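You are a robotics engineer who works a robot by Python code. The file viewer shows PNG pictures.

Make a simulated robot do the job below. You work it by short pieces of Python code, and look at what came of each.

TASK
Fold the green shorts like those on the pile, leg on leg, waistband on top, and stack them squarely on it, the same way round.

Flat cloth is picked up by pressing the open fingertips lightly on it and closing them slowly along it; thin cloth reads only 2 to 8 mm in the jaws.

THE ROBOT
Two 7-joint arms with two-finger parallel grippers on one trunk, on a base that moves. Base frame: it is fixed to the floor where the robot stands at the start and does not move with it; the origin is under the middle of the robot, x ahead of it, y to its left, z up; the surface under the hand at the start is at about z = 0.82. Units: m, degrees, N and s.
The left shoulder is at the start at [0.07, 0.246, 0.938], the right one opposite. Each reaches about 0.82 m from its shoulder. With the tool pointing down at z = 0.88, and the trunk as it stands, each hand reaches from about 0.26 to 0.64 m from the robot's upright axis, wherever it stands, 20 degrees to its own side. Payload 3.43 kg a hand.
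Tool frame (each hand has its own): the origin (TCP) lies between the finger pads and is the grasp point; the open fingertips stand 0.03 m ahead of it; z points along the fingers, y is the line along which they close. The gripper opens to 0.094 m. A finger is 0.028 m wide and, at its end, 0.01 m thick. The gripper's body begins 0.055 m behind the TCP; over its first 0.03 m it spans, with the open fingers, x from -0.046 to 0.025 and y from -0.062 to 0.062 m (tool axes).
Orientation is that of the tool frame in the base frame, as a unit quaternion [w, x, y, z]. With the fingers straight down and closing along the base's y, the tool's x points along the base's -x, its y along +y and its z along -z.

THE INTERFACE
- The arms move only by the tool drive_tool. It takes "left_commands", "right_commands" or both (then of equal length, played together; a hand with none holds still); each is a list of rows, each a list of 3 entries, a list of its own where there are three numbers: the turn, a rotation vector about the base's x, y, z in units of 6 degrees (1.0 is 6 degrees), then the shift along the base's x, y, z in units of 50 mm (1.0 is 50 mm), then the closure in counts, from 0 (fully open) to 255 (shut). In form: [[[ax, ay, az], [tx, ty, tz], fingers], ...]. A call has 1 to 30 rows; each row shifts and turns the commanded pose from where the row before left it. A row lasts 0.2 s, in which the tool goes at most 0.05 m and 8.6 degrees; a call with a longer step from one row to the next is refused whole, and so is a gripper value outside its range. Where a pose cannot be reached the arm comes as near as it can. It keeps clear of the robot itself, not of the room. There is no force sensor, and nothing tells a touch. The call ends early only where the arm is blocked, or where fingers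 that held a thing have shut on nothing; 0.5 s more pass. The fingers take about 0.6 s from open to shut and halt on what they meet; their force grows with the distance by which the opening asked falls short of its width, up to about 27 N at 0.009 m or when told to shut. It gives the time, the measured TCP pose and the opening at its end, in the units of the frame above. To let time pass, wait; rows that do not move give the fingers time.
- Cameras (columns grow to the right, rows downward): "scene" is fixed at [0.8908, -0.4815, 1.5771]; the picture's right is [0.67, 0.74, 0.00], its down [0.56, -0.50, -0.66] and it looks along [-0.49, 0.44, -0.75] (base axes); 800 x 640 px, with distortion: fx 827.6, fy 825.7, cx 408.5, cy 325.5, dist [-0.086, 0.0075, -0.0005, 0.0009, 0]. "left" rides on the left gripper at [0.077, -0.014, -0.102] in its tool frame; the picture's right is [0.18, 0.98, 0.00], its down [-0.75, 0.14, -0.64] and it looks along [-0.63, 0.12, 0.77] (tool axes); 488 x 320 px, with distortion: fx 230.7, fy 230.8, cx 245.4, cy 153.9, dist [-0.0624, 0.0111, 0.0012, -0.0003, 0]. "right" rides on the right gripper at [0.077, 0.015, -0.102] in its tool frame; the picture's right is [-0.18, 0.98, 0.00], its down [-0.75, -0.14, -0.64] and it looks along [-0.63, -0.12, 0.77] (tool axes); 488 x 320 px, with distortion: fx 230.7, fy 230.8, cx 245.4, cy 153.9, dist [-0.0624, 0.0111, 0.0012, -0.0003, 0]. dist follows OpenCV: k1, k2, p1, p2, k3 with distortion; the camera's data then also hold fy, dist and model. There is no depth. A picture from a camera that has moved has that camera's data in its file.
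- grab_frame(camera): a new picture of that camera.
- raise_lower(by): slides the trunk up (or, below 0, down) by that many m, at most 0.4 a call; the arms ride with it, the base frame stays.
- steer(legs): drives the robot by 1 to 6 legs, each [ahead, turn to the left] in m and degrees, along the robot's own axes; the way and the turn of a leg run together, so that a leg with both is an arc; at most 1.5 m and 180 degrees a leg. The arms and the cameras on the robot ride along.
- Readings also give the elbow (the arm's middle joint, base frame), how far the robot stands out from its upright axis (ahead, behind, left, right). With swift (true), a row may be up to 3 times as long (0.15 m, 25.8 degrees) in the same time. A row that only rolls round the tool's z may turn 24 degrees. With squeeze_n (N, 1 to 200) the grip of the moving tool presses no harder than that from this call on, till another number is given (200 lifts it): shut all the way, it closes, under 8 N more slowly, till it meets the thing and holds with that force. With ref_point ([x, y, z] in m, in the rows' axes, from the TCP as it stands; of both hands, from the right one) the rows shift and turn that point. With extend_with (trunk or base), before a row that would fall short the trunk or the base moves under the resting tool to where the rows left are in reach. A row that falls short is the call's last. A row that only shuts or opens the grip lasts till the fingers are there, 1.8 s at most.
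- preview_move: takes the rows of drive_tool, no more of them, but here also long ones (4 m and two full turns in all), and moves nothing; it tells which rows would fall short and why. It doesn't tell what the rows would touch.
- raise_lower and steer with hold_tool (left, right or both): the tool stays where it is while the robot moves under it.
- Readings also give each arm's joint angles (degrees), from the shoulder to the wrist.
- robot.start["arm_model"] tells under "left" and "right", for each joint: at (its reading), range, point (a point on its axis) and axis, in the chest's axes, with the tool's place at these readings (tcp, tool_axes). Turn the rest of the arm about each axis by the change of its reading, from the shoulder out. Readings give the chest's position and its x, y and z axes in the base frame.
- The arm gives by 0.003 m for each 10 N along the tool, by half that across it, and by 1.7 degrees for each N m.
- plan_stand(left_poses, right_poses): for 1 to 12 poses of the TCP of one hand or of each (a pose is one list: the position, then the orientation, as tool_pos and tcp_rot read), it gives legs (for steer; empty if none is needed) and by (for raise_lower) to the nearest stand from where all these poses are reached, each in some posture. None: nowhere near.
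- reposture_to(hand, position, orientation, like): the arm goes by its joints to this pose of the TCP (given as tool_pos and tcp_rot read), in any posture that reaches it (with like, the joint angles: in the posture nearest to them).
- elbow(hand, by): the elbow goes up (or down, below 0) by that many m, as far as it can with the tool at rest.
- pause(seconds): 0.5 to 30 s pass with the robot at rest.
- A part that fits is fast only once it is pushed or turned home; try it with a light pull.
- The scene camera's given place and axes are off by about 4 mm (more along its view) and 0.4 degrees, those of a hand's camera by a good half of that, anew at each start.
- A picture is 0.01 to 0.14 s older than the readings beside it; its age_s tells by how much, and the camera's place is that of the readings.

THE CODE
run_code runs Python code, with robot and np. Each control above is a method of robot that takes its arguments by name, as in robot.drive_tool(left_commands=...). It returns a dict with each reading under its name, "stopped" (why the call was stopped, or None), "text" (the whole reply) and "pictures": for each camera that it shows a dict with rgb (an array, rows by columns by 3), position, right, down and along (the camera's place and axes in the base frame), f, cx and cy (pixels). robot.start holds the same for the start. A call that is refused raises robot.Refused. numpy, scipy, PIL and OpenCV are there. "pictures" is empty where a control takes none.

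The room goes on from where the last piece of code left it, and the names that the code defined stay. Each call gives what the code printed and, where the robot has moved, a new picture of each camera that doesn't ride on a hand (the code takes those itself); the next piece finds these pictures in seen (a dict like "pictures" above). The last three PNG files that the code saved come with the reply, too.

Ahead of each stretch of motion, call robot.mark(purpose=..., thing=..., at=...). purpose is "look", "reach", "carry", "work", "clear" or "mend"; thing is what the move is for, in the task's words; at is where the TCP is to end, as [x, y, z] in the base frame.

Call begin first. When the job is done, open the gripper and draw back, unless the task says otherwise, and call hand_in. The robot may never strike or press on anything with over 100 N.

Request:
begin()

```text
The code runs in /workdir/runs/start0.
time_s: 0.0
left_tool_pos: [0.545, 0.1355, 1.136]
left_tcp_rot: [0.0, 0.0, 1.0, 0.0]
left_gripper_width: 0.094
left_joint angles: [140.6, -4.2, 28.9, 23.8, 57.0, -163.6, 91.2]
left_elbow: [0.273, 0.211, 1.144]
right_tool_pos: [0.3628, -0.2642, 1.147]
right_tcp_rot: [0.001, -0.001, 1.0, 0.001]
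right_gripper_width: 0.094
right_joint angles: [169.6, 43.1, 53.5, 86.9, 35.7, -163.5, 112.2]
right_elbow: [0.128, -0.427, 1.159]
trunk travel left (down, up): [-0.518, 0.322]
robot x, y, heading: [0.0049, 0.0017, 0.2]
stands out: [0.59, 0.27, 0.31, 0.51]
chest position: [0.0001, -0.0001, 0.9382]
chest axes: [[1.0, 0.0, -0.0001], [0.0, 1.0, 0.0001], [0.0001, -0.0001, 1.0]]
at 0 s; pictures: scene
```

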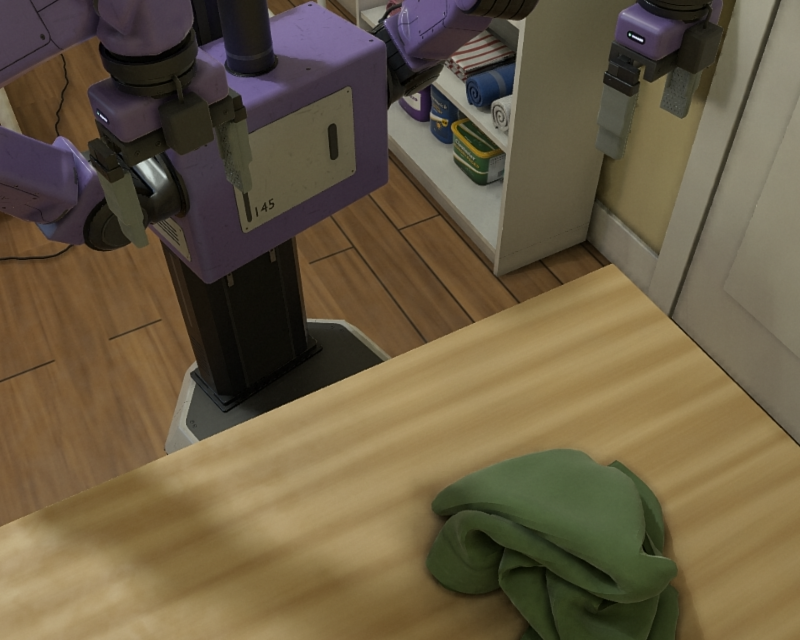

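```python
from PIL import Image
import cv2
print(robot.start.keys())
for c in ['left','right']:
    r=robot.grab_frame(camera=c)
    p=r['pictures'][c]
    print({k:v for k,v in p.items() if k!='rgb'})
    Image.fromarray(p['rgb']).resize((976,640),Image.LANCZOS).save(c+'.png')
print({k:v for k,v in robot.start['pictures']['scene'].items() if k!='rgb'})
print(robot.start['arm_model'])
print(r['text'])
```

```text
dict_keys(['stopped', 'text', 'time_s', 'left_tool_pos', 'left_tcp_rot', 'left_gripper_width', 'left_joint angles', 'left_elbow', 'right_tool_pos', 'right_tcp_rot', 'right_gripper_width', 'right_joint angles', 'right_elbow', 'trunk travel left (down, up)', 'robot x, y, heading', 'stands out', 'chest position', 'chest axes', 'pictures', 'arm_model'])
{'position': array([0.4678, 0.1219, 1.2372]), 'right': array([-0.1838,  0.983 , -0.0017]), 'down': array([0.7529, 0.142 , 0.6426]), 'along': array([ 0.6319,  0.1168, -0.7662]), 'f': 230.7, 'cx': 245.4, 'cy': 153.9, 'fy': 230.8, 'dist': array([-0.0624,  0.0111,  0.0012, -0.0003,  0.    ]), 'model': 'radial', 'age_s': 0.039}
{'position': array([ 0.2855, -0.25  ,  1.2489]), 'right': array([ 1.834e-01,  9.830e-01, -2.000e-04]), 'down': array([ 0.7519, -0.1402,  0.6441]), 'along': array([ 0.6332, -0.1183, -0.765 ]), 'f': 230.7, 'cx': 245.4, 'cy': 153.9, 'fy': 230.8, 'dist': array([-0.0624,  0.0111,  0.0012, -0.0003,  0.    ]), 'model': 'radial', 'age_s': 0.049}
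{'position': array([ 0.8908, -0.4815,  1.5771]), 'right': array([0.6714, 0.7411, 0.    ]), 'down': array([ 0.5561, -0.5038, -0.6611]), 'along': array([-0.4899,  0.4438, -0.7503]), 'f': 827.6, 'cx': 408.5, 'cy': 325.5, 'fy': 825.7, 'dist': array([-0.086 ,  0.0075, -0.0005,  0.0009,  0.    ]), 'model': 'radial', 'age_s': 0.043}
{'left': {'at': [140.56, -4.21, 28.86, 23.76, 57.02, -163.65, 91.18], 'range': [[-66.0, 170.0], [-23.0, 147.0], [-147.0, 147.0], [2.0, 144.0], [-164.0, 164.0], [-164.0, 164.0], [-172.0, 172.0]], 'point': [[0.0699, 0.1772, 0.0001], [0.0699, 0.2464, 0.0001], [0.1249, 0.24, 0.067], [0.2727, 0.2109, 0.2058], [0.3527, 0.1951, 0.2811], [0.5445, 0.1357, 0.388], [0.5446, 0.1357, 0.333]], 'axis': [[0.0, -1.0, 0.0001], [-0.7724, 0.0001, 0.6351], [-0.6334, 0.0733, -0.7703], [0.4137, 0.8734, -0.257], [-0.8432, 0.2611, -0.4699], [-0.8661, 0.0175, 0.4995], [-0.0008, -0.0002, 1.0]], 'slides': [False, False, False, False, False, False, False], 'tcp': [0.5447, 0.1358, 0.198], 'tool_axes': [[-1.0, -0.0002, -0.0008], [-0.0002, 1.0, 0.0002], [0.0008, 0.0002, -1.0]]}, 'right': {'at': [169.61, 43.09, 53.46, 86.88, 35.68, -163.51, 112.24], 'range': [[-66.0, 170.0], [-23.0, 147.0], [-147.0, 147.0], [2.0, 144.0], [-164.0, 164.0], [-164.0, 164.0], [-172.0, 172.0]], 'point': [[0.0699, -0.177, 0.0001], [0.0699, -0.2462, 0.0001], [0.0813, -0.3055, 0.0625], [0.1283, -0.4265, 0.2209], [0.205, -0.389, 0.2919], [0.3621, -0.2642, 0.3991], [0.3622, -0.2641, 0.3441]], 'axis': [[0.0, -1.0, 0.0001], [0.9836, 0.0, -0.1802], [0.1316, -0.683, 0.7184], [-0.717, 0.4349, 0.5448], [0.6907, 0.5488, 0.471], [0.8022, 0.3292, -0.4981], [0.0021, 0.0012, -1.0]], 'slides': [False, False, False, False, False, False, False], 'tcp': [0.3625, -0.2639, 0.2091], 'tool_axes': [[-1.0, -0.001, -0.0021], [-0.001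, 1.0, 0.0012], [0.0021, 0.0012, -1.0]]}}
taken
at 0 s; pictures: left.png, right.png
```

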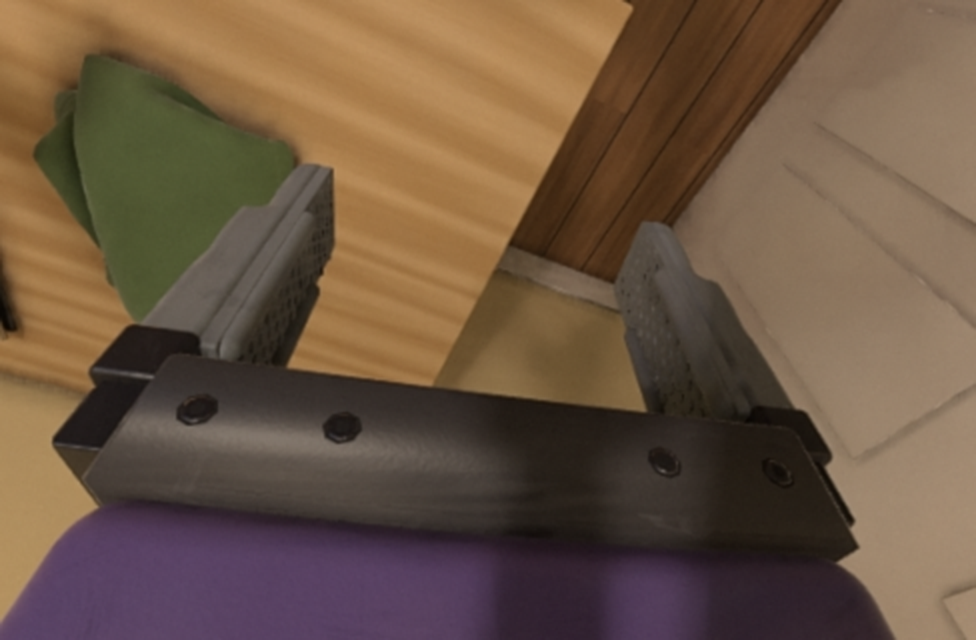

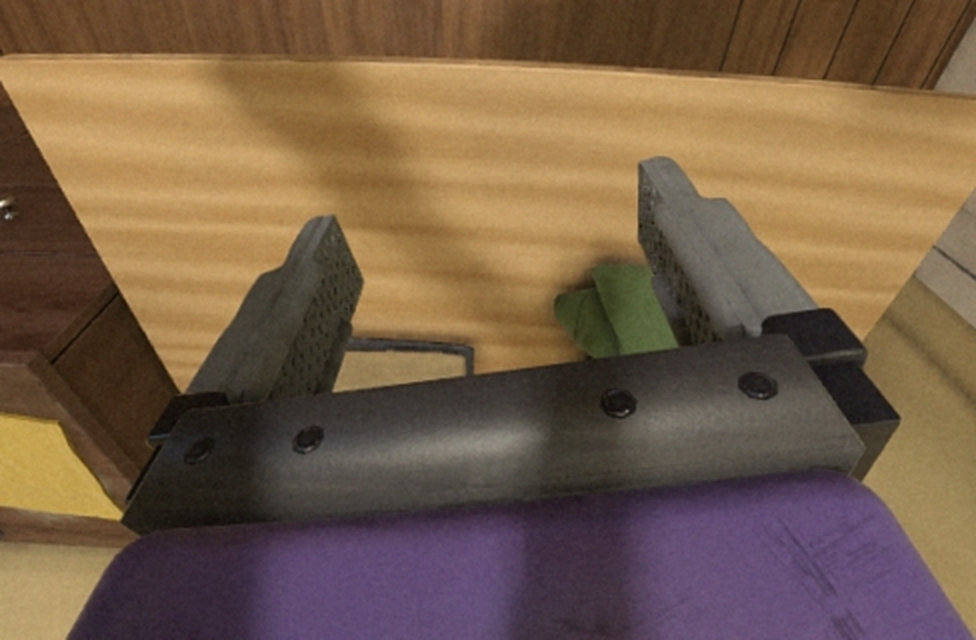

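```python
from scipy.spatial.transform import Rotation as Rot
def proj(p,P):
    P=np.asarray(P,float); d=P-p['position']
    x=d@p['right']; y=d@p['down']; z=d@p['along']
    z=np.where(z<1e-3,np.nan,z)
    x=x/z;y=y/z;k1,k2,p1,p2,k3=p['dist'];r2=x*x+y*y
    f=1+k1*r2+k2*r2*r2+k3*r2**3
    xd=x*f+2*p1*x*y+p2*(r2+2*x*x); yd=y*f+p1*(r2+2*y*y)+2*p2*x*y
    return np.stack([p['f']*xd+p['cx'],p['fy']*yd+p['cy']],-1)
def ray(p,u,v):
    K=np.array([[p['f'],0,p['cx']],[0,p['fy'],p['cy']],[0,0,1]])
    q=cv2.undistortPointsIter(np.array([[[u,v]]],float),K,np.array(p['dist'],float),None,None,(3,50,1e-9))[0,0]
    d=q[0]*p['right']+q[1]*p['down']+p['along'];return d/np.linalg.norm(d)
def hit(p,u,v,z=0.82):
    d=ray(p,u,v);t=(z-p['position'][2])/d[2];return p['position']+t*d
def tri(obs):
    A=np.zeros((3,3));b=np.zeros(3)
    for p,u,v in obs:
        d=ray(p,u,v);M=np.eye(3)-np.outer(d,d);A+=M;b+=M@p['position']
    X=np.linalg.solve(A,b)
    return X,[np.round(proj(p,X)-[u,v],1) for p,u,v in obs]
def top(p,z=0.82,xr=(0.2,1.2),yr=(-0.8,0.6),s=700,grid=0.1):
    # up = +x, left = +y
    H=int((xr[1]-xr[0])*s);W=int((yr[1]-yr[0])*s)
    xs=xr[1]-np.arange(H)/s; ys=yr[1]-np.arange(W)/s
    X,Y=np.meshgrid(xs,ys,indexing='ij')
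    uv=np.nan_to_num(proj(p,np.stack([X,Y,np.full_like(X,z)],-1)),nan=-10).astype(np.float32)
    im=cv2.remap(p['rgb'],uv[...,0],uv[...,1],cv2.INTER_CUBIC)
    if grid:
        ov=im.copy()
        for x in np.arange(np.ceil(xr[0]/grid-1e-6)*grid,xr[1]+1e-6,grid):
            r=int(round((xr[1]-x)*s));cv2.line(ov,(0,r),(W,r),(255,255,255),1)
        for y in np.arange(np.ceil(yr[0]/grid-1e-6)*grid,yr[1]+1e-6,grid):
            c=int(round((yr[1]-y)*s));cv2.line(ov,(c,0),(c,H),(255,255,255),1)
        im=cv2.addWeighted(im,0.75,ov,0.25,0)
        for x in np.arange(np.ceil(xr[0]/grid-1e-6)*grid,xr[1]+1e-6,grid):
            r=int(round((xr[1]-x)*s));cv2.putText(im,'%.2f'%x,(2,r-2),0,0.4,(0,255,255),1)
        for y in np.arange(np.ceil(yr[0]/grid-1e-6)*grid,yr[1]+1e-6,grid):
            c=int(round((yr[1]-y)*s));cv2.putText(im,'%.2f'%y,(c+2,12),0,0.4,(0,255,255),1)
    return im
def save(im,n): Image.fromarray(im).save(n+'.png')
def grab(c): return robot.grab_frame(camera=c)['pictures'][c]
S0=grab('scene');L0=grab('left');R0=grab('right')
save(top(S0),'a');save(top(L0),'b');save(top(R0),'c')
```

```text
at 0 s; pictures: a.png, b.png, c.png
```

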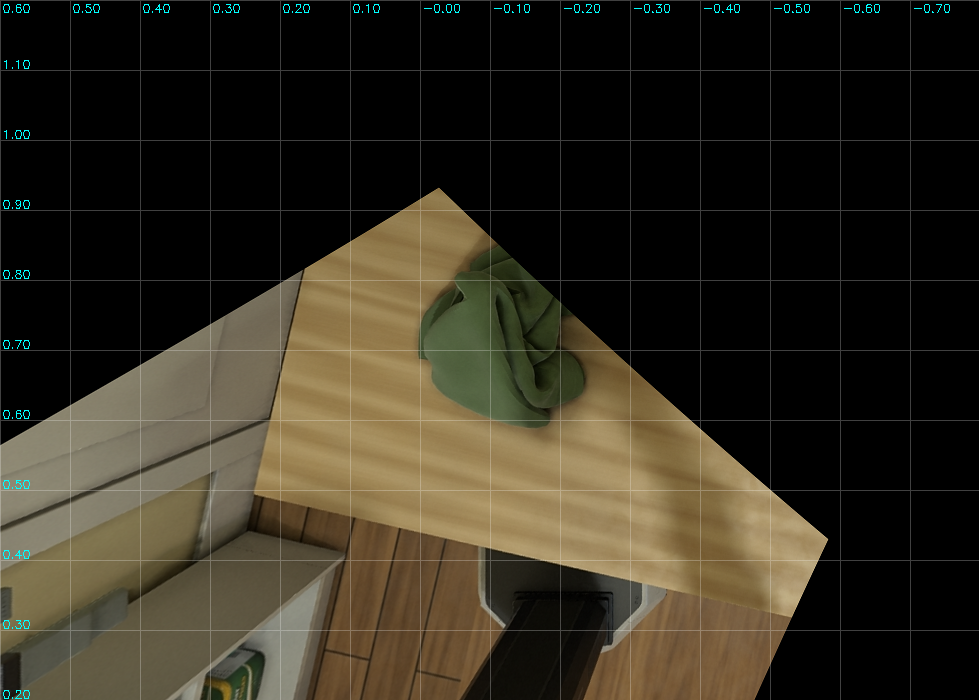

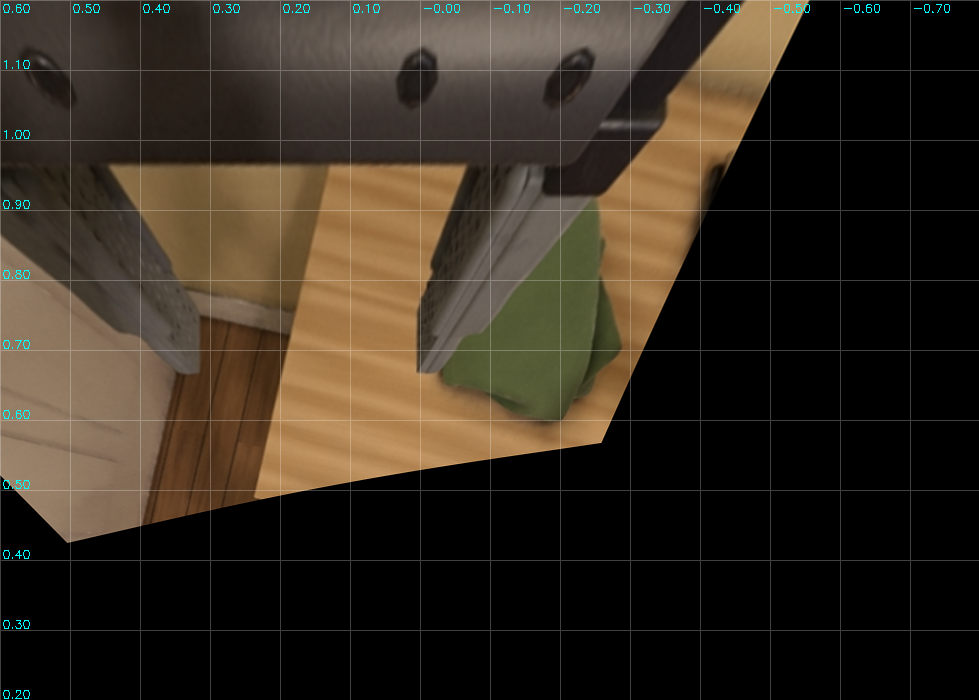

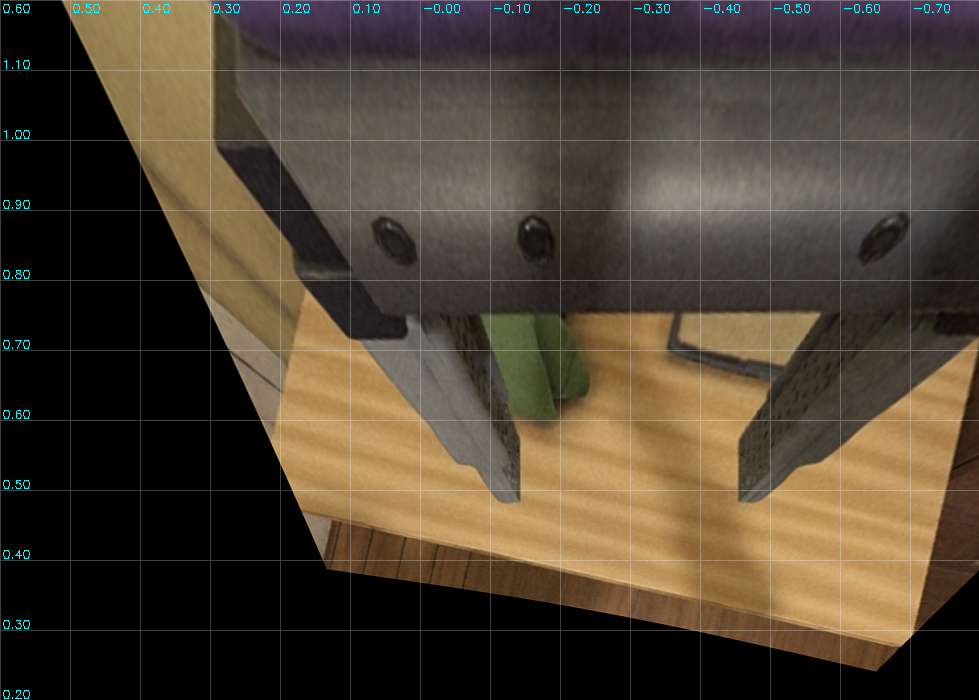

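```python
def crop(p,u0,v0,u1,v1,k,n,gain=1.0):
    im=p['rgb'][v0:v1,u0:u1].astype(float)*gain
    im=cv2.resize(np.clip(im,0,255).astype(np.uint8),None,fx=k,fy=k,interpolation=cv2.INTER_CUBIC);save(im,n)
# average several frames
def grabn(c,n=4):
    ps=[grab(c) for i in range(n)];p=dict(ps[-1]);p['rgb']=np.mean([q['rgb'] for q in ps],0).round().astype(np.uint8);return p
S0=grabn('scene')
crop(S0,400,420,720,640,3.5,'a',1.6)
crop(L0,0,10,170,180,5,'b',1.5)
for uv in [(612,265),(0,526),(799,445)]: print(hit(S0,*uv))
print(tri([(S0,612,265),(L0,315.5,3)]))
print(hit(R0,0,28),hit(R0,90,196),hit(L0,217,192),hit(L0,0,186),hit(L0,45,197))
```

```text
[0.49701911 0.23501659 0.82      ]
[ 0.31854754 -0.53003037  0.82      ]
[0.81550781 0.16676242 0.82      ]
(array([0.49213424, 0.23972332, 0.81316507]), [array([-1.6,  0.1]), array([0.5, 1.3])])
[ 0.27730812 -0.68579752  0.82      ] [ 0.7160031  -0.79970364  0.82      ] [0.96049389 0.13393058 0.82      ] [ 1.05954143 -0.48582647  0.82      ] [ 1.08426811 -0.36661213  0.82      ]
at 0 s; pictures: a.png, b.png
```

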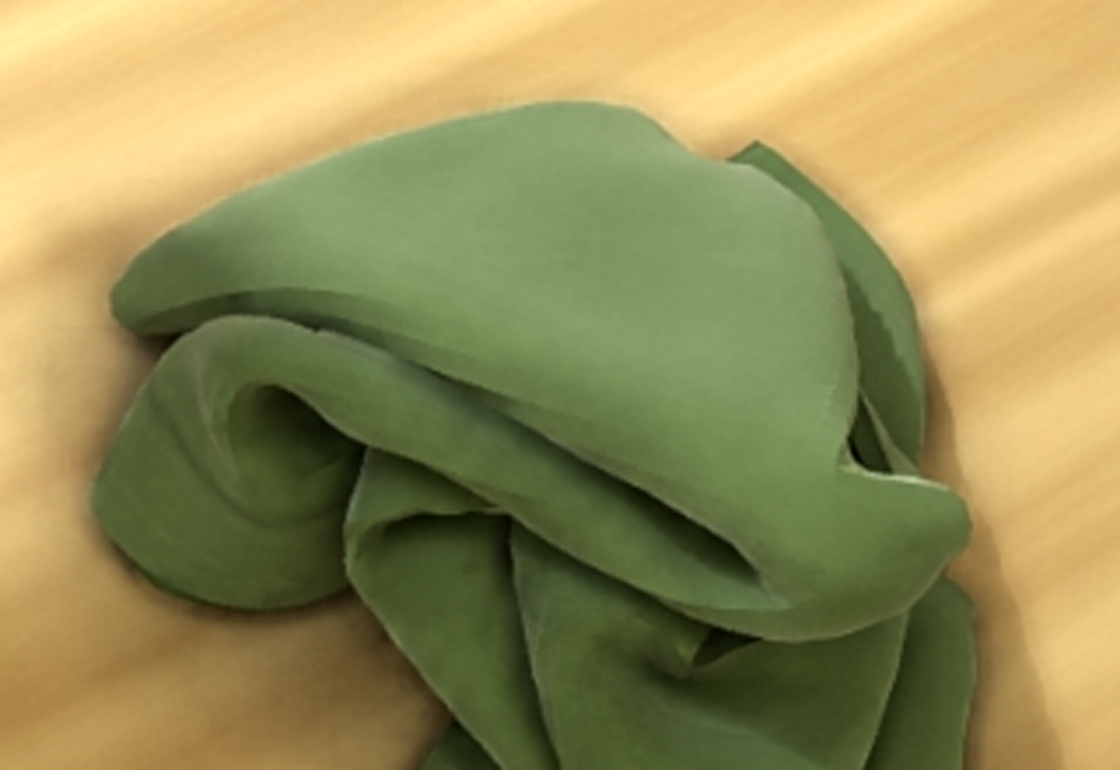

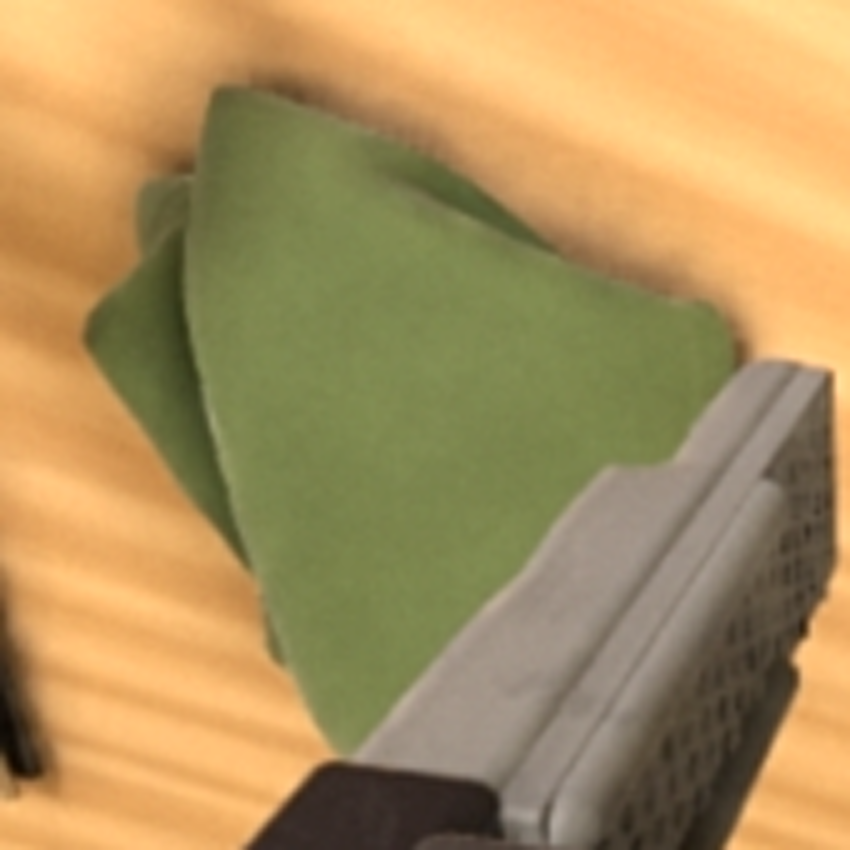

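```python
th=np.radians(-13.2);N=np.array([np.cos(th),np.sin(th),0]);T=np.array([-np.sin(th),np.cos(th),0]);Z=np.array([0,0,1.])
def nt(P): P=np.asarray(P);return np.round([P@N,P@T,P[2]],4)
def W(n,t,z): return n*N+t*T+z*Z
for uv in [(497,275),(586,240),(390,153),(650,290)]: print(uv,hit(S0,*uv,0),nt(hit(S0,*uv,0)))
for uv in [(612,265),(300,397),(0,526),(799,445)]: print(nt(hit(S0,*uv)))
im=S0['rgb'].copy()
for P in [(0.15,0.15,1.02),(0.15,-0.15,1.02),(0.15,0.15,0.75),(0.15,-0.15,0.75),(0.0,0,0.938),(0.25,0.2,0.2),(0.25,-0.2,0.2)]:
    uv=proj(S0,P);cv2.circle(im,tuple(np.round(uv).astype(int)),4,(255,0,0),-1);cv2.putText(im,str(P),tuple(np.round(uv).astype(int)),0,0.4,(255,255,0))
save(im,'a')
# chest's front corners: symmetric about y=0
from scipy.optimize import least_squares
f=lambda v:np.r_[proj(S0,[v[0],v[1],v[2]])-[387,182],proj(S0,[v[0],-v[1],v[2]])-[208,281]]
print(least_squares(f,[.15,.15,.75]).x)
f=lambda v:np.r_[proj(S0,[v[0],v[1],v[2]])-[314,348],proj(S0,[v[0],-v[1],v[2]])-[226,403]]
print(least_squares(f,[.15,.15,.75]).x)
```

```text
(497, 275) [-0.11363138  0.74929908  0.        ] [-0.2817  0.7036  0.    ]
(586, 240) [-0.04200388  1.03598339  0.        ] [-0.2775  0.999   0.    ]
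(390, 153) [-0.71177694  0.8920994   0.        ] [-0.8967  0.706   0.    ]
(650, 290) [0.19870553 1.011678   0.        ] [-0.0376  1.0303  0.    ]
[0.4302 0.3423 0.82  ]
[ 0.4289 -0.1026  0.82  ]
[ 0.4312 -0.4433  0.82  ]
[0.7559 0.3486 0.82  ]
[0.13358859 0.15933472 0.78370571]
[-0.05216257  0.10792141  0.26686128]
at 0 s; pictures: a.png
```

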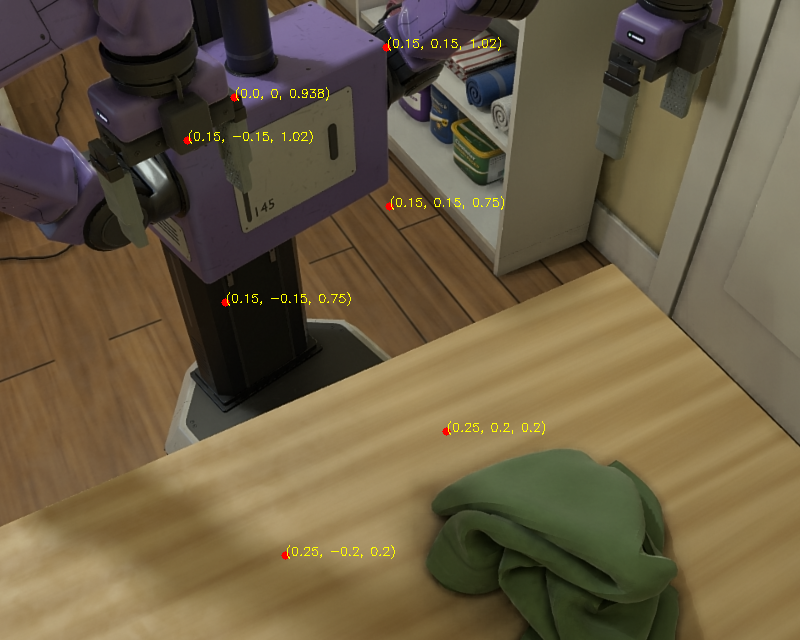

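```python
robot.mark(purpose="reach",thing="green shorts",at=[0.745,0.0,1.286])
r=robot.raise_lower(by=0.15)
r=robot.steer(legs=[[0.19,-13.4]])
print(r['text'])
L1=grabn('left');R1=grabn('right');S1=grabn('scene')
crop(L1,0,0,488,320,2,'a');crop(R1,0,0,488,320,2,'b')
```

```text
time_s: 5.0
left_tool_pos: [0.748, -0.0143, 1.2856]
left_tcp_rot: [0.0, 0.115, 0.993, 0.001]
left_gripper_width: 0.094
left_joint angles: [140.6, -4.4, 28.3, 23.6, 57.8, -164.0, 91.3]
left_elbow: [0.5, 0.121, 1.294]
right_tool_pos: [0.4793, -0.3617, 1.2969]
right_tcp_rot: [0.001, 0.115, 0.993, 0.001]
right_gripper_width: 0.094
right_joint angles: [169.7, 43.0, 53.4, 86.8, 35.8, -163.5, 112.2]
right_elbow: [0.213, -0.466, 1.309]
trunk travel left (down, up): [-0.668, 0.172]
robot x, y, heading: [0.1825, -0.0202, -13.5]
stands out: [0.59, 0.27, 0.31, 0.51]
chest position: [0.1865, -0.0217, 1.0879]
chest axes: [[0.9734, -0.229, -0.0008], [0.229, 0.9734, 0.0003], [0.0007, -0.0005, 1.0]]
at 5 s; pictures: scene, a.png, b.png
```

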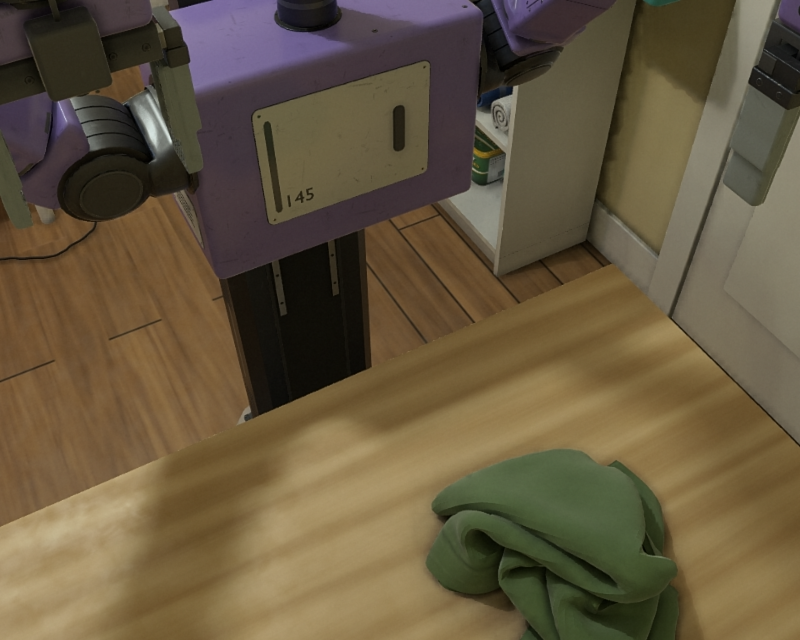

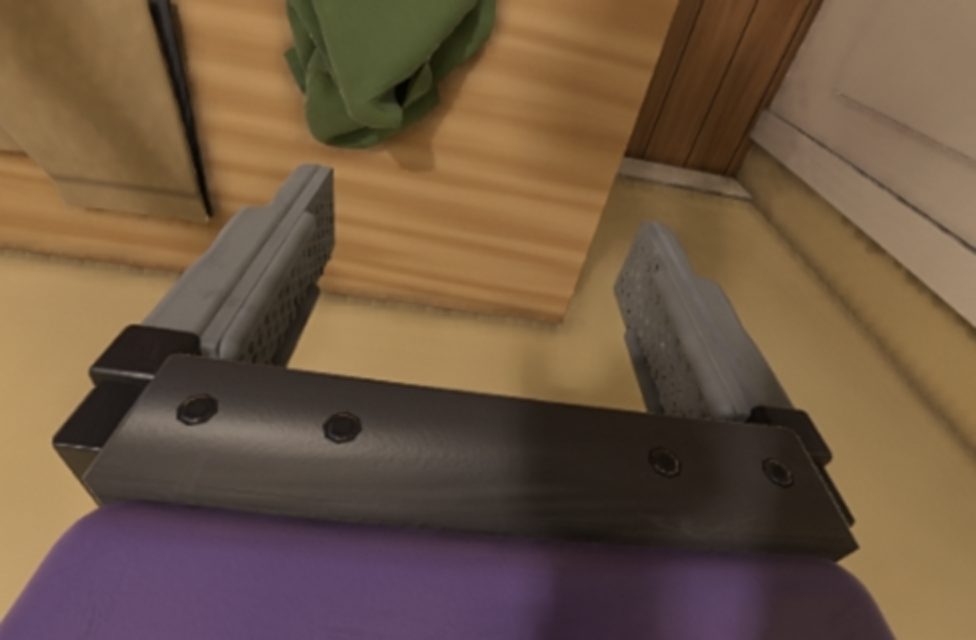

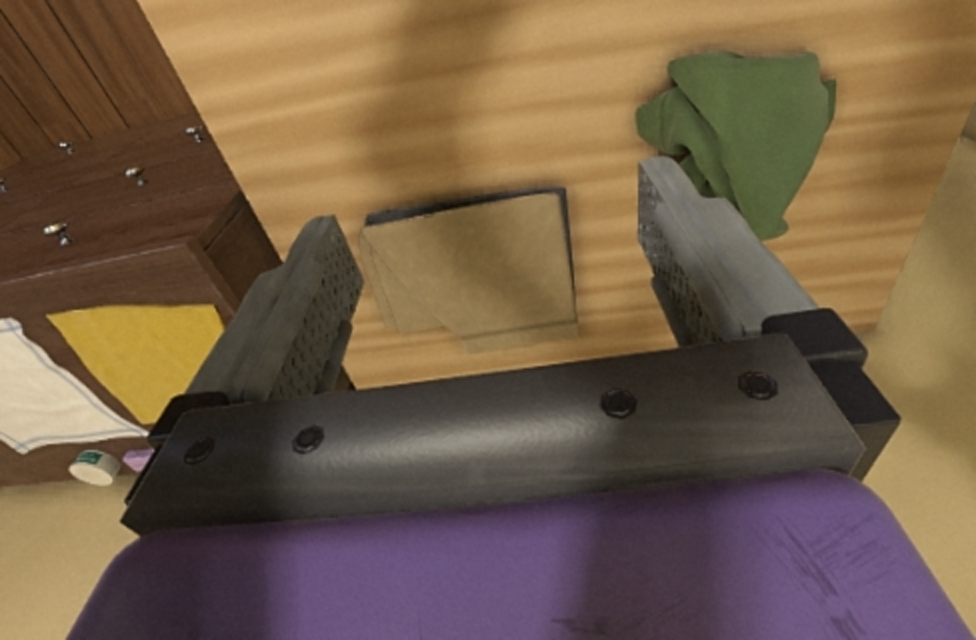

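```python
def topn(p,z=0.82,nr=(0.4,1.2),tr=(-0.65,0.4),s=900,grid=0.1,gain=1.0,alpha=0.2):
    H=int((nr[1]-nr[0])*s);Wd=int((tr[1]-tr[0])*s)
    xs=nr[1]-np.arange(H)/s; ys=tr[1]-np.arange(Wd)/s
    X,Y=np.meshgrid(xs,ys,indexing='ij')
    P=X[...,None]*N+Y[...,None]*T+z*Z
    uv=np.nan_to_num(proj(p,P),nan=-10).astype(np.float32)
    im=cv2.remap(p['rgb'],uv[...,0],uv[...,1],cv2.INTER_CUBIC)
    im=np.clip(im*gain,0,255).astype(np.uint8) if gain!=1 else im
    if grid:
        ov=im.copy();G=lambda r:np.arange(np.ceil(r[0]/grid-1e-6)*grid,r[1]+1e-6,grid)
        for x in G(nr): r=int(round((nr[1]-x)*s));cv2.line(ov,(0,r),(Wd,r),(255,255,255),1)
        for y in G(tr): c=int(round((tr[1]-y)*s));cv2.line(ov,(c,0),(c,H),(255,255,255),1)
        im=cv2.addWeighted(im,1-alpha,ov,alpha,0)
        for x in G(nr): r=int(round((nr[1]-x)*s));cv2.putText(im,'%.2f'%x,(2,r-2),0,0.4,(0,255,255),1)
        for y in G(tr): c=int(round((tr[1]-y)*s));cv2.putText(im,'%.2f'%y,(c+2,12),0,0.4,(0,255,255),1)
    return im
L1=grabn('left',8);R1=grabn('right',8)
save(topn(R1,0.84,(0.65,1.15),(-0.6,-0.1),1800,0.05,1.3),'a');save(topn(L1,0.84,(0.65,1.15),(-0.6,-0.1),1800,0.05,1.3),'b')
crop(R1,170,80,300,190,7,'c',1.4)
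```

```text
at 5 s; pictures: a.png, b.png, c.png
```

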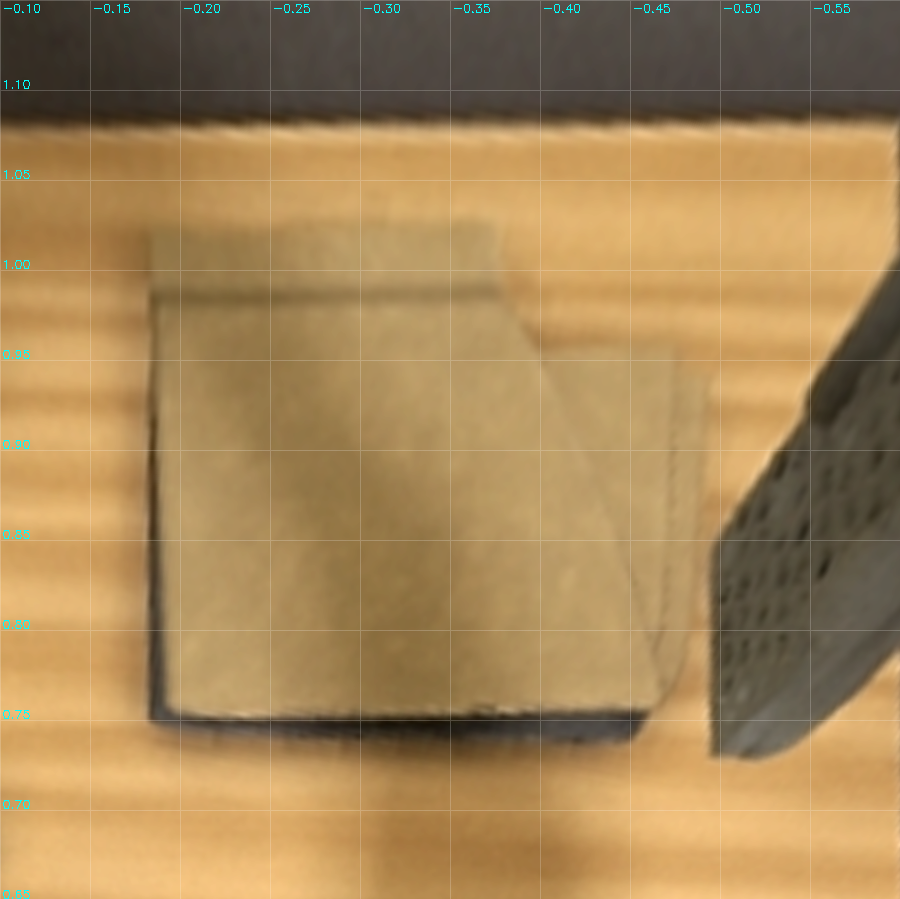

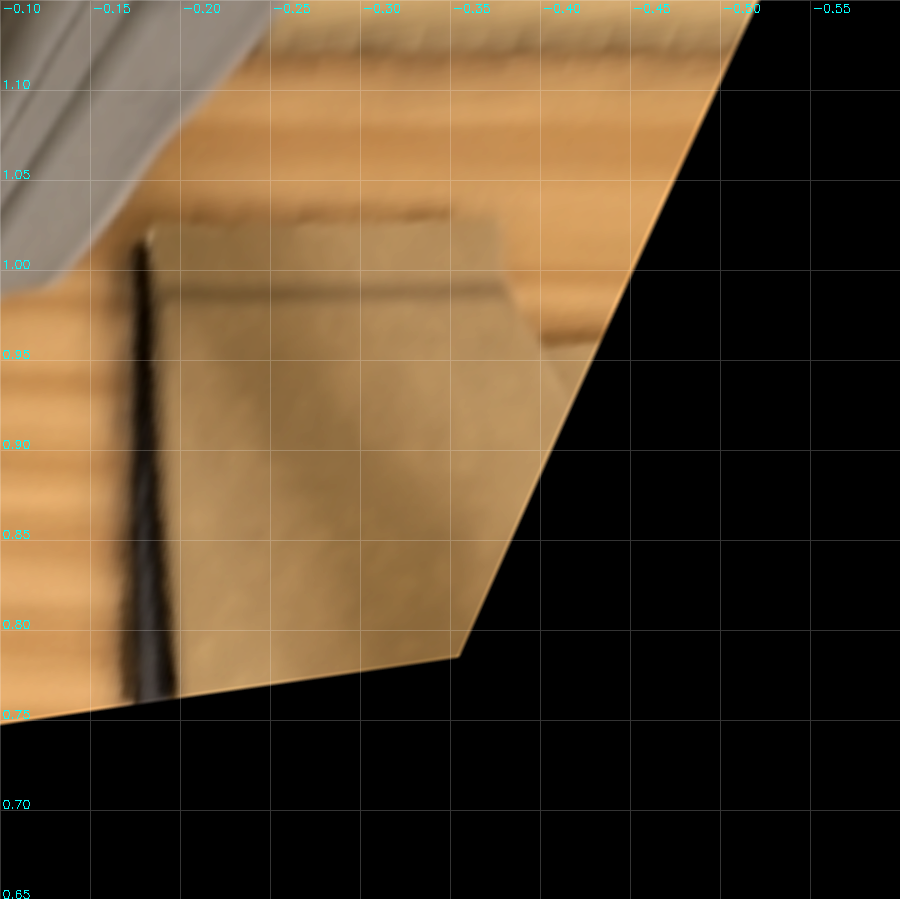

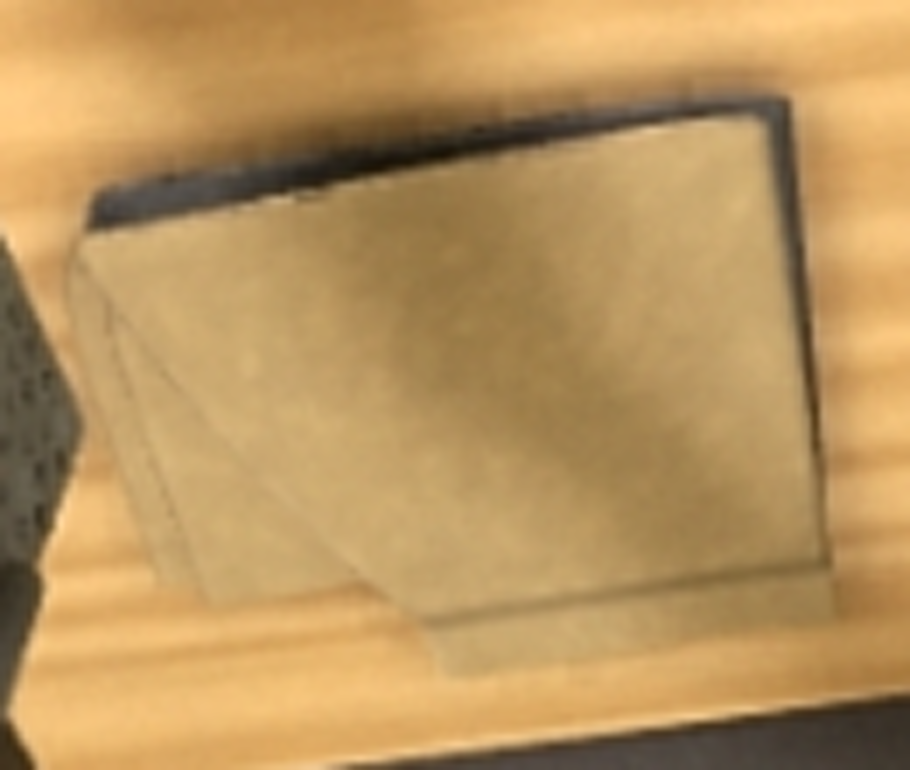

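```python
S1=grabn('scene',8)
def enh(p,u0,v0,u1,v1,k,n,lo=None,hi=None,gamma=0.8,rot=False):
    im=p['rgb'][v0:v1,u0:u1].astype(float)
    g=(im[...,1]>im[...,0]*1.02)
    if hi is None: hi=np.percentile(im[...,1][g],99.5)*1.05 if g.sum()>50 else 255
    if lo is None: lo=0
    im=np.clip((im-lo)/(hi-lo),0,1)**gamma*255
    im=cv2.resize(im.astype(np.uint8),None,fx=k,fy=k,interpolation=cv2.INTER_CUBIC)
    if rot: im=im[::-1,::-1].copy()
    if n: save(im,n)
    return im
enh(S1,410,435,700,640,4,'a');enh(R1,305,15,430,130,8,'b');enh(L1,130,0,260,90,8,'c')
```

```text
at 5 s; pictures: a.png, b.png, c.png
```

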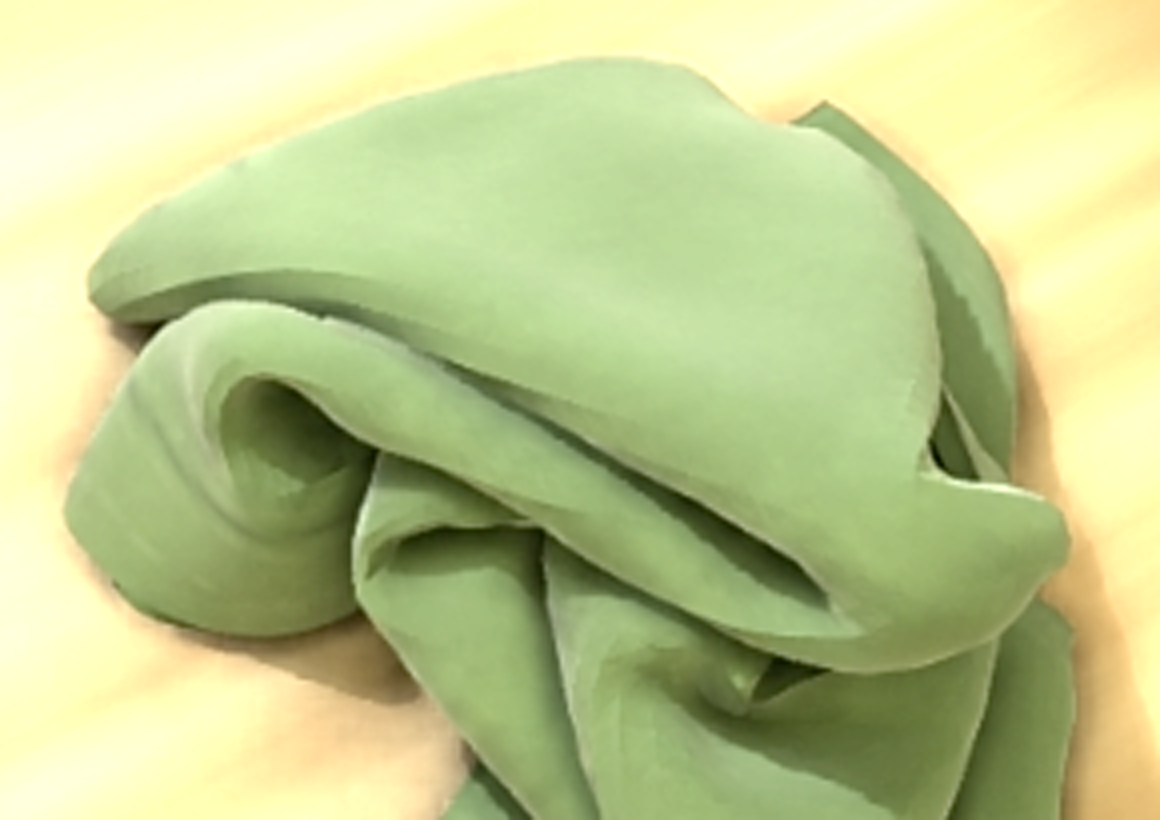

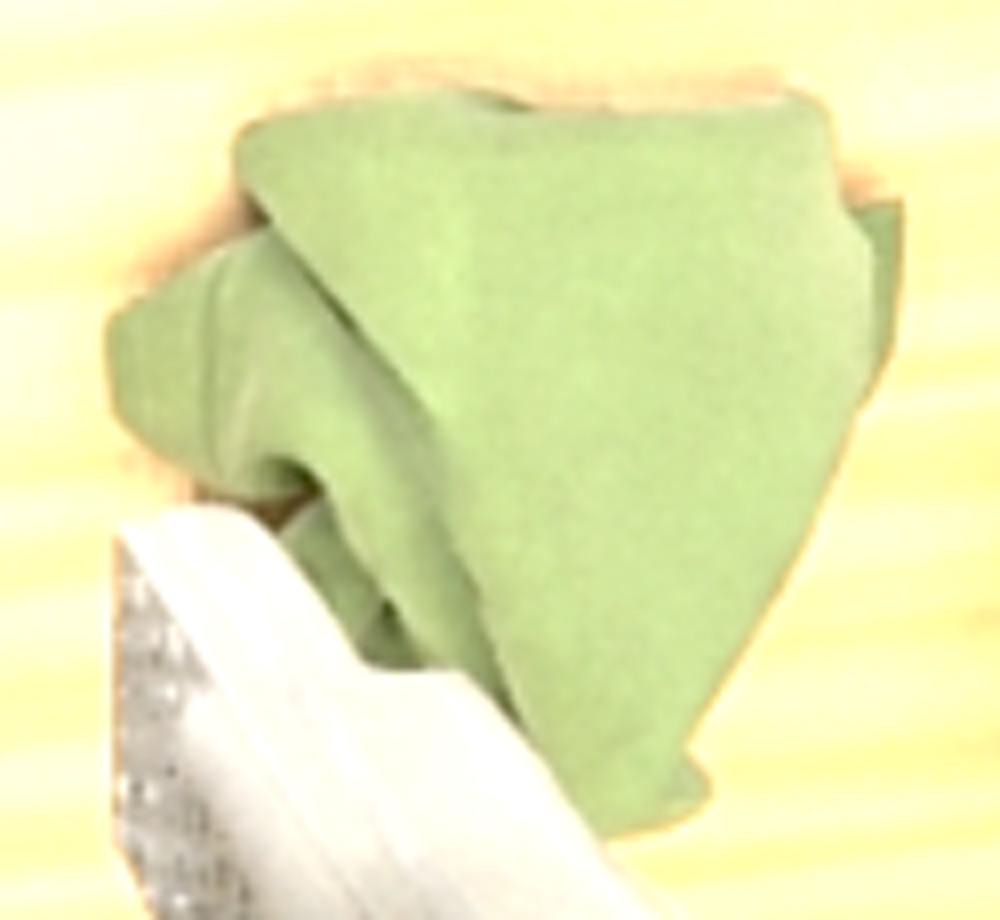

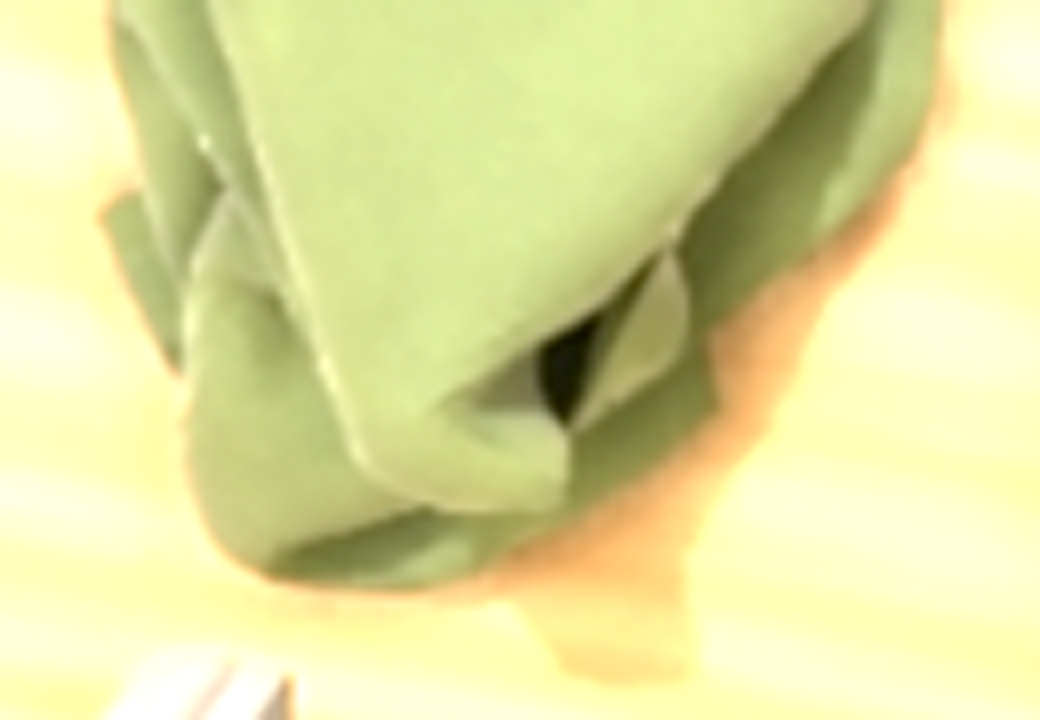

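```python
def show(obs):
    X,e=tri(obs);print(nt(X),e);return X
show([(S1,427,562),(R1,318.5,56)])
show([(S1,432,507),(R1,334.5,33)])
show([(S1,616.5,460.5),(R1,417.7,40)])
show([(S1,676,566),(R1,393,113),(L1,200.5,62)])
show([(S1,443,529),(R1,332,47)])
show([(S1,612,265),(L0,315.5,3)])
# pile
show([(R1,288.7,168),(L1,105,110)])
show([(R1,234,176.3),(L1,34,103)])
show([(R1,288,161),(L1,101,96)])
show([(R1,231,169),(L1,27,88)])

def st():
    r=robot.grab_frame(camera='scene');return r
print(st().keys())
```

```text
[ 0.6747 -0.0811  0.8231] [array([-3.4,  2.2]), array([ 1.7, -0.1])]
[ 0.6266 -0.0467  0.8271] [array([-2.3,  1.6]), array([ 1.3, -0.1])]
[0.6738 0.1535 0.8249] [array([-1.6,  1.7]), array([ 1.3, -0.1])]
[0.8194 0.0827 0.9095] [array([-3.5,  3.3]), array([1.2, 1.8]), array([ 1. , -1.9])]
[ 0.6557 -0.052   0.8323] [array([-3.2,  2.2]), array([ 1.7, -0.1])]
[0.4244 0.3458 0.8132] [array([-1.6,  0.1]), array([0.5, 1.3])]
[ 1.0273 -0.1832  0.8329] [array([ 0.1, -0.2]), array([-0.2,  0.2])]
[ 1.0314 -0.3738  0.8375] [array([-0.1,  0.6]), array([ 0.4, -0.7])]
[ 0.9833 -0.1831  0.8411] [array([ 0.3, -1.2]), array([-0.8,  1.2])]
[ 0.9874 -0.3737  0.8423] [array([ 0.1, -0.1]), array([-0.1,  0.1])]
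dict_keys(['stopped', 'text', 'taken', 'pictures'])
at 5 s; pictures: none, as the robot has not moved
```

```python
from scipy.spatial.transform import Slerp
state=dict(r)
grip={'left':0,'right':0}
def q2R(q): return Rot.from_quat([q[1],q[2],q[3],q[0]])
def R2q(R): q=R.as_quat();return [float(q[3]),float(q[0]),float(q[1]),float(q[2])]
def pose(h): return np.array(state[h+'_tool_pos'],float),q2R(state[h+'_tcp_rot'])
def ori(yaw=0,pitch=0,roll=0):
    """tool down, camera on the robot's side; pitch>0 tips the fingers forward (own heading), roll>0 tips them to own left; yaw>0 turns left"""
    R0=Rot.from_matrix(np.stack([-N,T,-Z],1))
    return Rot.from_rotvec(Z*np.radians(yaw))*Rot.from_rotvec(-T*np.radians(pitch))*Rot.from_rotvec(N*np.radians(roll))*R0
def orizy(z,y):
    z=W(*z);y=W(*y);z=z/np.linalg.norm(z);y=y-z*(y@z);y/=np.linalg.norm(y);return Rot.from_matrix(np.stack([np.cross(y,z),y,z],1))
def cnt(w): return float(np.clip(255*(1-w/0.094),0,255))
def dense(h,wps,start=None):
    p,R=start or pose(h);g=grip[h];Ps=[p];Rs=[R];G=[g]
    for w in wps:
        Ps.append(np.array(w[0],float) if w[0] is not None else Ps[-1]);Rs.append(w[1] if len(w)>1 and w[1] is not None else Rs[-1]);G.append(w[2] if len(w)>2 and w[2] is not None else G[-1])
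    return np.array(Ps),Rot.concatenate(Rs),np.array(G,float)
def mkrows(left=None,right=None,v=0.035,w=7.0,smooth=True,n=None,ease=True):
    """waypoint lists (pos,rot,grip) of equal length for both hands; returns rows"""
    H={h:dense(h,x) for h,x in (('left',left),('right',right)) if x}
    K=len(next(iter(H.values()))[0]);seg=np.full(K-1,0.05)
    for Ps,Rs,G in H.values():
        seg=np.maximum(seg,np.linalg.norm(np.diff(Ps,axis=0),axis=1)/v)
        seg=np.maximum(seg,np.degrees((Rs[1:]*Rs[:-1].inv()).magnitude())/w)
    s=np.r_[0,np.cumsum(seg)];L=s[-1]
    m=n or max(1,int(np.ceil(L+(1.0 if ease and L>2 else 0))))
    wt=np.ones(m)
    if ease and m>3: wt[0]=wt[-1]=0.5
    u=np.r_[0,np.cumsum(wt)]/wt.sum()*L;u=np.clip(u,0,L)
    out={}
    for h,(Ps,Rs,G) in H.items():
        P=np.stack([np.interp(u,s,Ps[:,i]) for i in range(3)],1)
        if smooth and m>3:
            Q=P.copy();Q[1:-1]=0.2*P[:-2]+0.6*P[1:-1]+0.2*P[2:];P=Q
        R=Slerp(s,Rs)(u);g=np.interp(u,s,G)
        out[h]=[[list(np.degrees((R[i+1]*R[i].inv()).as_rotvec())/6),list((P[i+1]-P[i])/0.05),float(round(g[i+1]))] for i in range(m)]
    return out
def report():
    for h in ('left','right'):
        p,R=pose(h);M=R.as_matrix()
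        print(h,nt(p),'z',np.round(nt(M[:,2]),2),'y',np.round(nt(M[:,1]),2),'w',state[h+'_gripper_width'],'j',state[h+'_joint angles'],'el',np.round(nt(state[h+'_elbow']),2))
    print('t',state['time_s'],'chest',nt(state['chest position']),'stopped',state['stopped'])
def play(rows,**kw):
    m=len(next(iter(rows.values())))
    for i in range(0,m,30):
        r=robot.drive_tool(**{h+'_commands':x[i:i+30] for h,x in rows.items()},**kw)
        state.update(r)
        for h,x in rows.items(): grip[h]=x[i:i+30][-1][2]
        if r['stopped']: print(r['text']);break
    report();return r
def go(left=None,right=None,kw={},**k): return play(mkrows(left,right,**k),**kw)
def prev(left=None,right=None,**k):
    rows=mkrows(left,right,**k)
    r=robot.preview_move(**{h+'_commands':x[:30] for h,x in rows.items()});print(len(next(iter(rows.values()))),r['text'])
def setgrip(kw={},**g):
    return play({h:[[[0,0,0],[0,0,0],float(c)]] for h,c in g.items()},**kw)
report()
prev(right=[(W(0.62,-0.09,0.98),ori(0,0))])
prev(right=[(W(0.62,-0.09,0.98),ori(70,0))])
prev(right=[(W(0.62,-0.09,0.98),ori(-70,0))])
```

```text
left [0.7315 0.1569 1.2856] z [-0.  0. -1.] y [0. 1. 0.] w 0.094 j [140.6, -4.4, 28.3, 23.6, 57.8, -164.0, 91.3] el [0.46 0.23 1.29]
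right [ 0.5492 -0.2427  1.2969] z [ 0.  0. -1.] y [0. 1. 0.] w 0.094 j [169.7, 43.0, 53.4, 86.8, 35.8, -163.5, 112.2] el [ 0.31 -0.4   1.31]
t 5.0 chest [0.1865 0.0215 1.0879] stopped None
12 every row is in reach
12 every row is in reach
12 every row is in reach
at 5 s; pictures: scene
```

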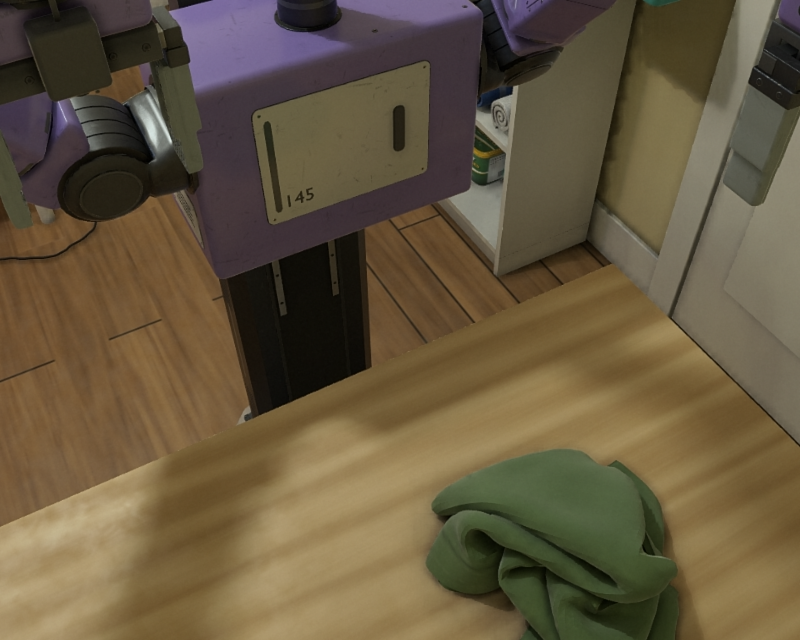

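```python
robot.mark(purpose="reach",thing="waistband of the green shorts",at=list(W(0.675,-0.062,0.85)))
go(right=[(W(0.675,-0.095,0.97),ori(80,0))])
R2=grabn('right');enh(R2,0,0,488,230,2.5,'a',gamma=0.9)
save(topn(R2,0.83,(0.55,0.9),(-0.15,0.2),2500,0.05,1.3),'b');save(topn(S1,0.83,(0.55,0.9),(-0.15,0.2),2500,0.05,1.5),'c')
```

```text
left [0.7306 0.157  1.286 ] z [ 0.  0. -1.] y [0. 1. 0.] w 0.094 j [140.5, -4.8, 26.7, 23.1, 60.0, -164.7, 91.6] el [0.46 0.23 1.29]
right [ 0.6736 -0.0948  0.9709] z [ 0.  0. -1.] y [-0.99  0.17 -0.  ] w 0.094 j [92.0, 37.6, 99.3, 101.1, -43.0, -124.1, 27.2] el [ 0.5  -0.38  1.1 ]
t 8.2 chest [0.1858 0.0217 1.0873] stopped None
at 8 s; pictures: scene, a.png, b.png, c.png
```

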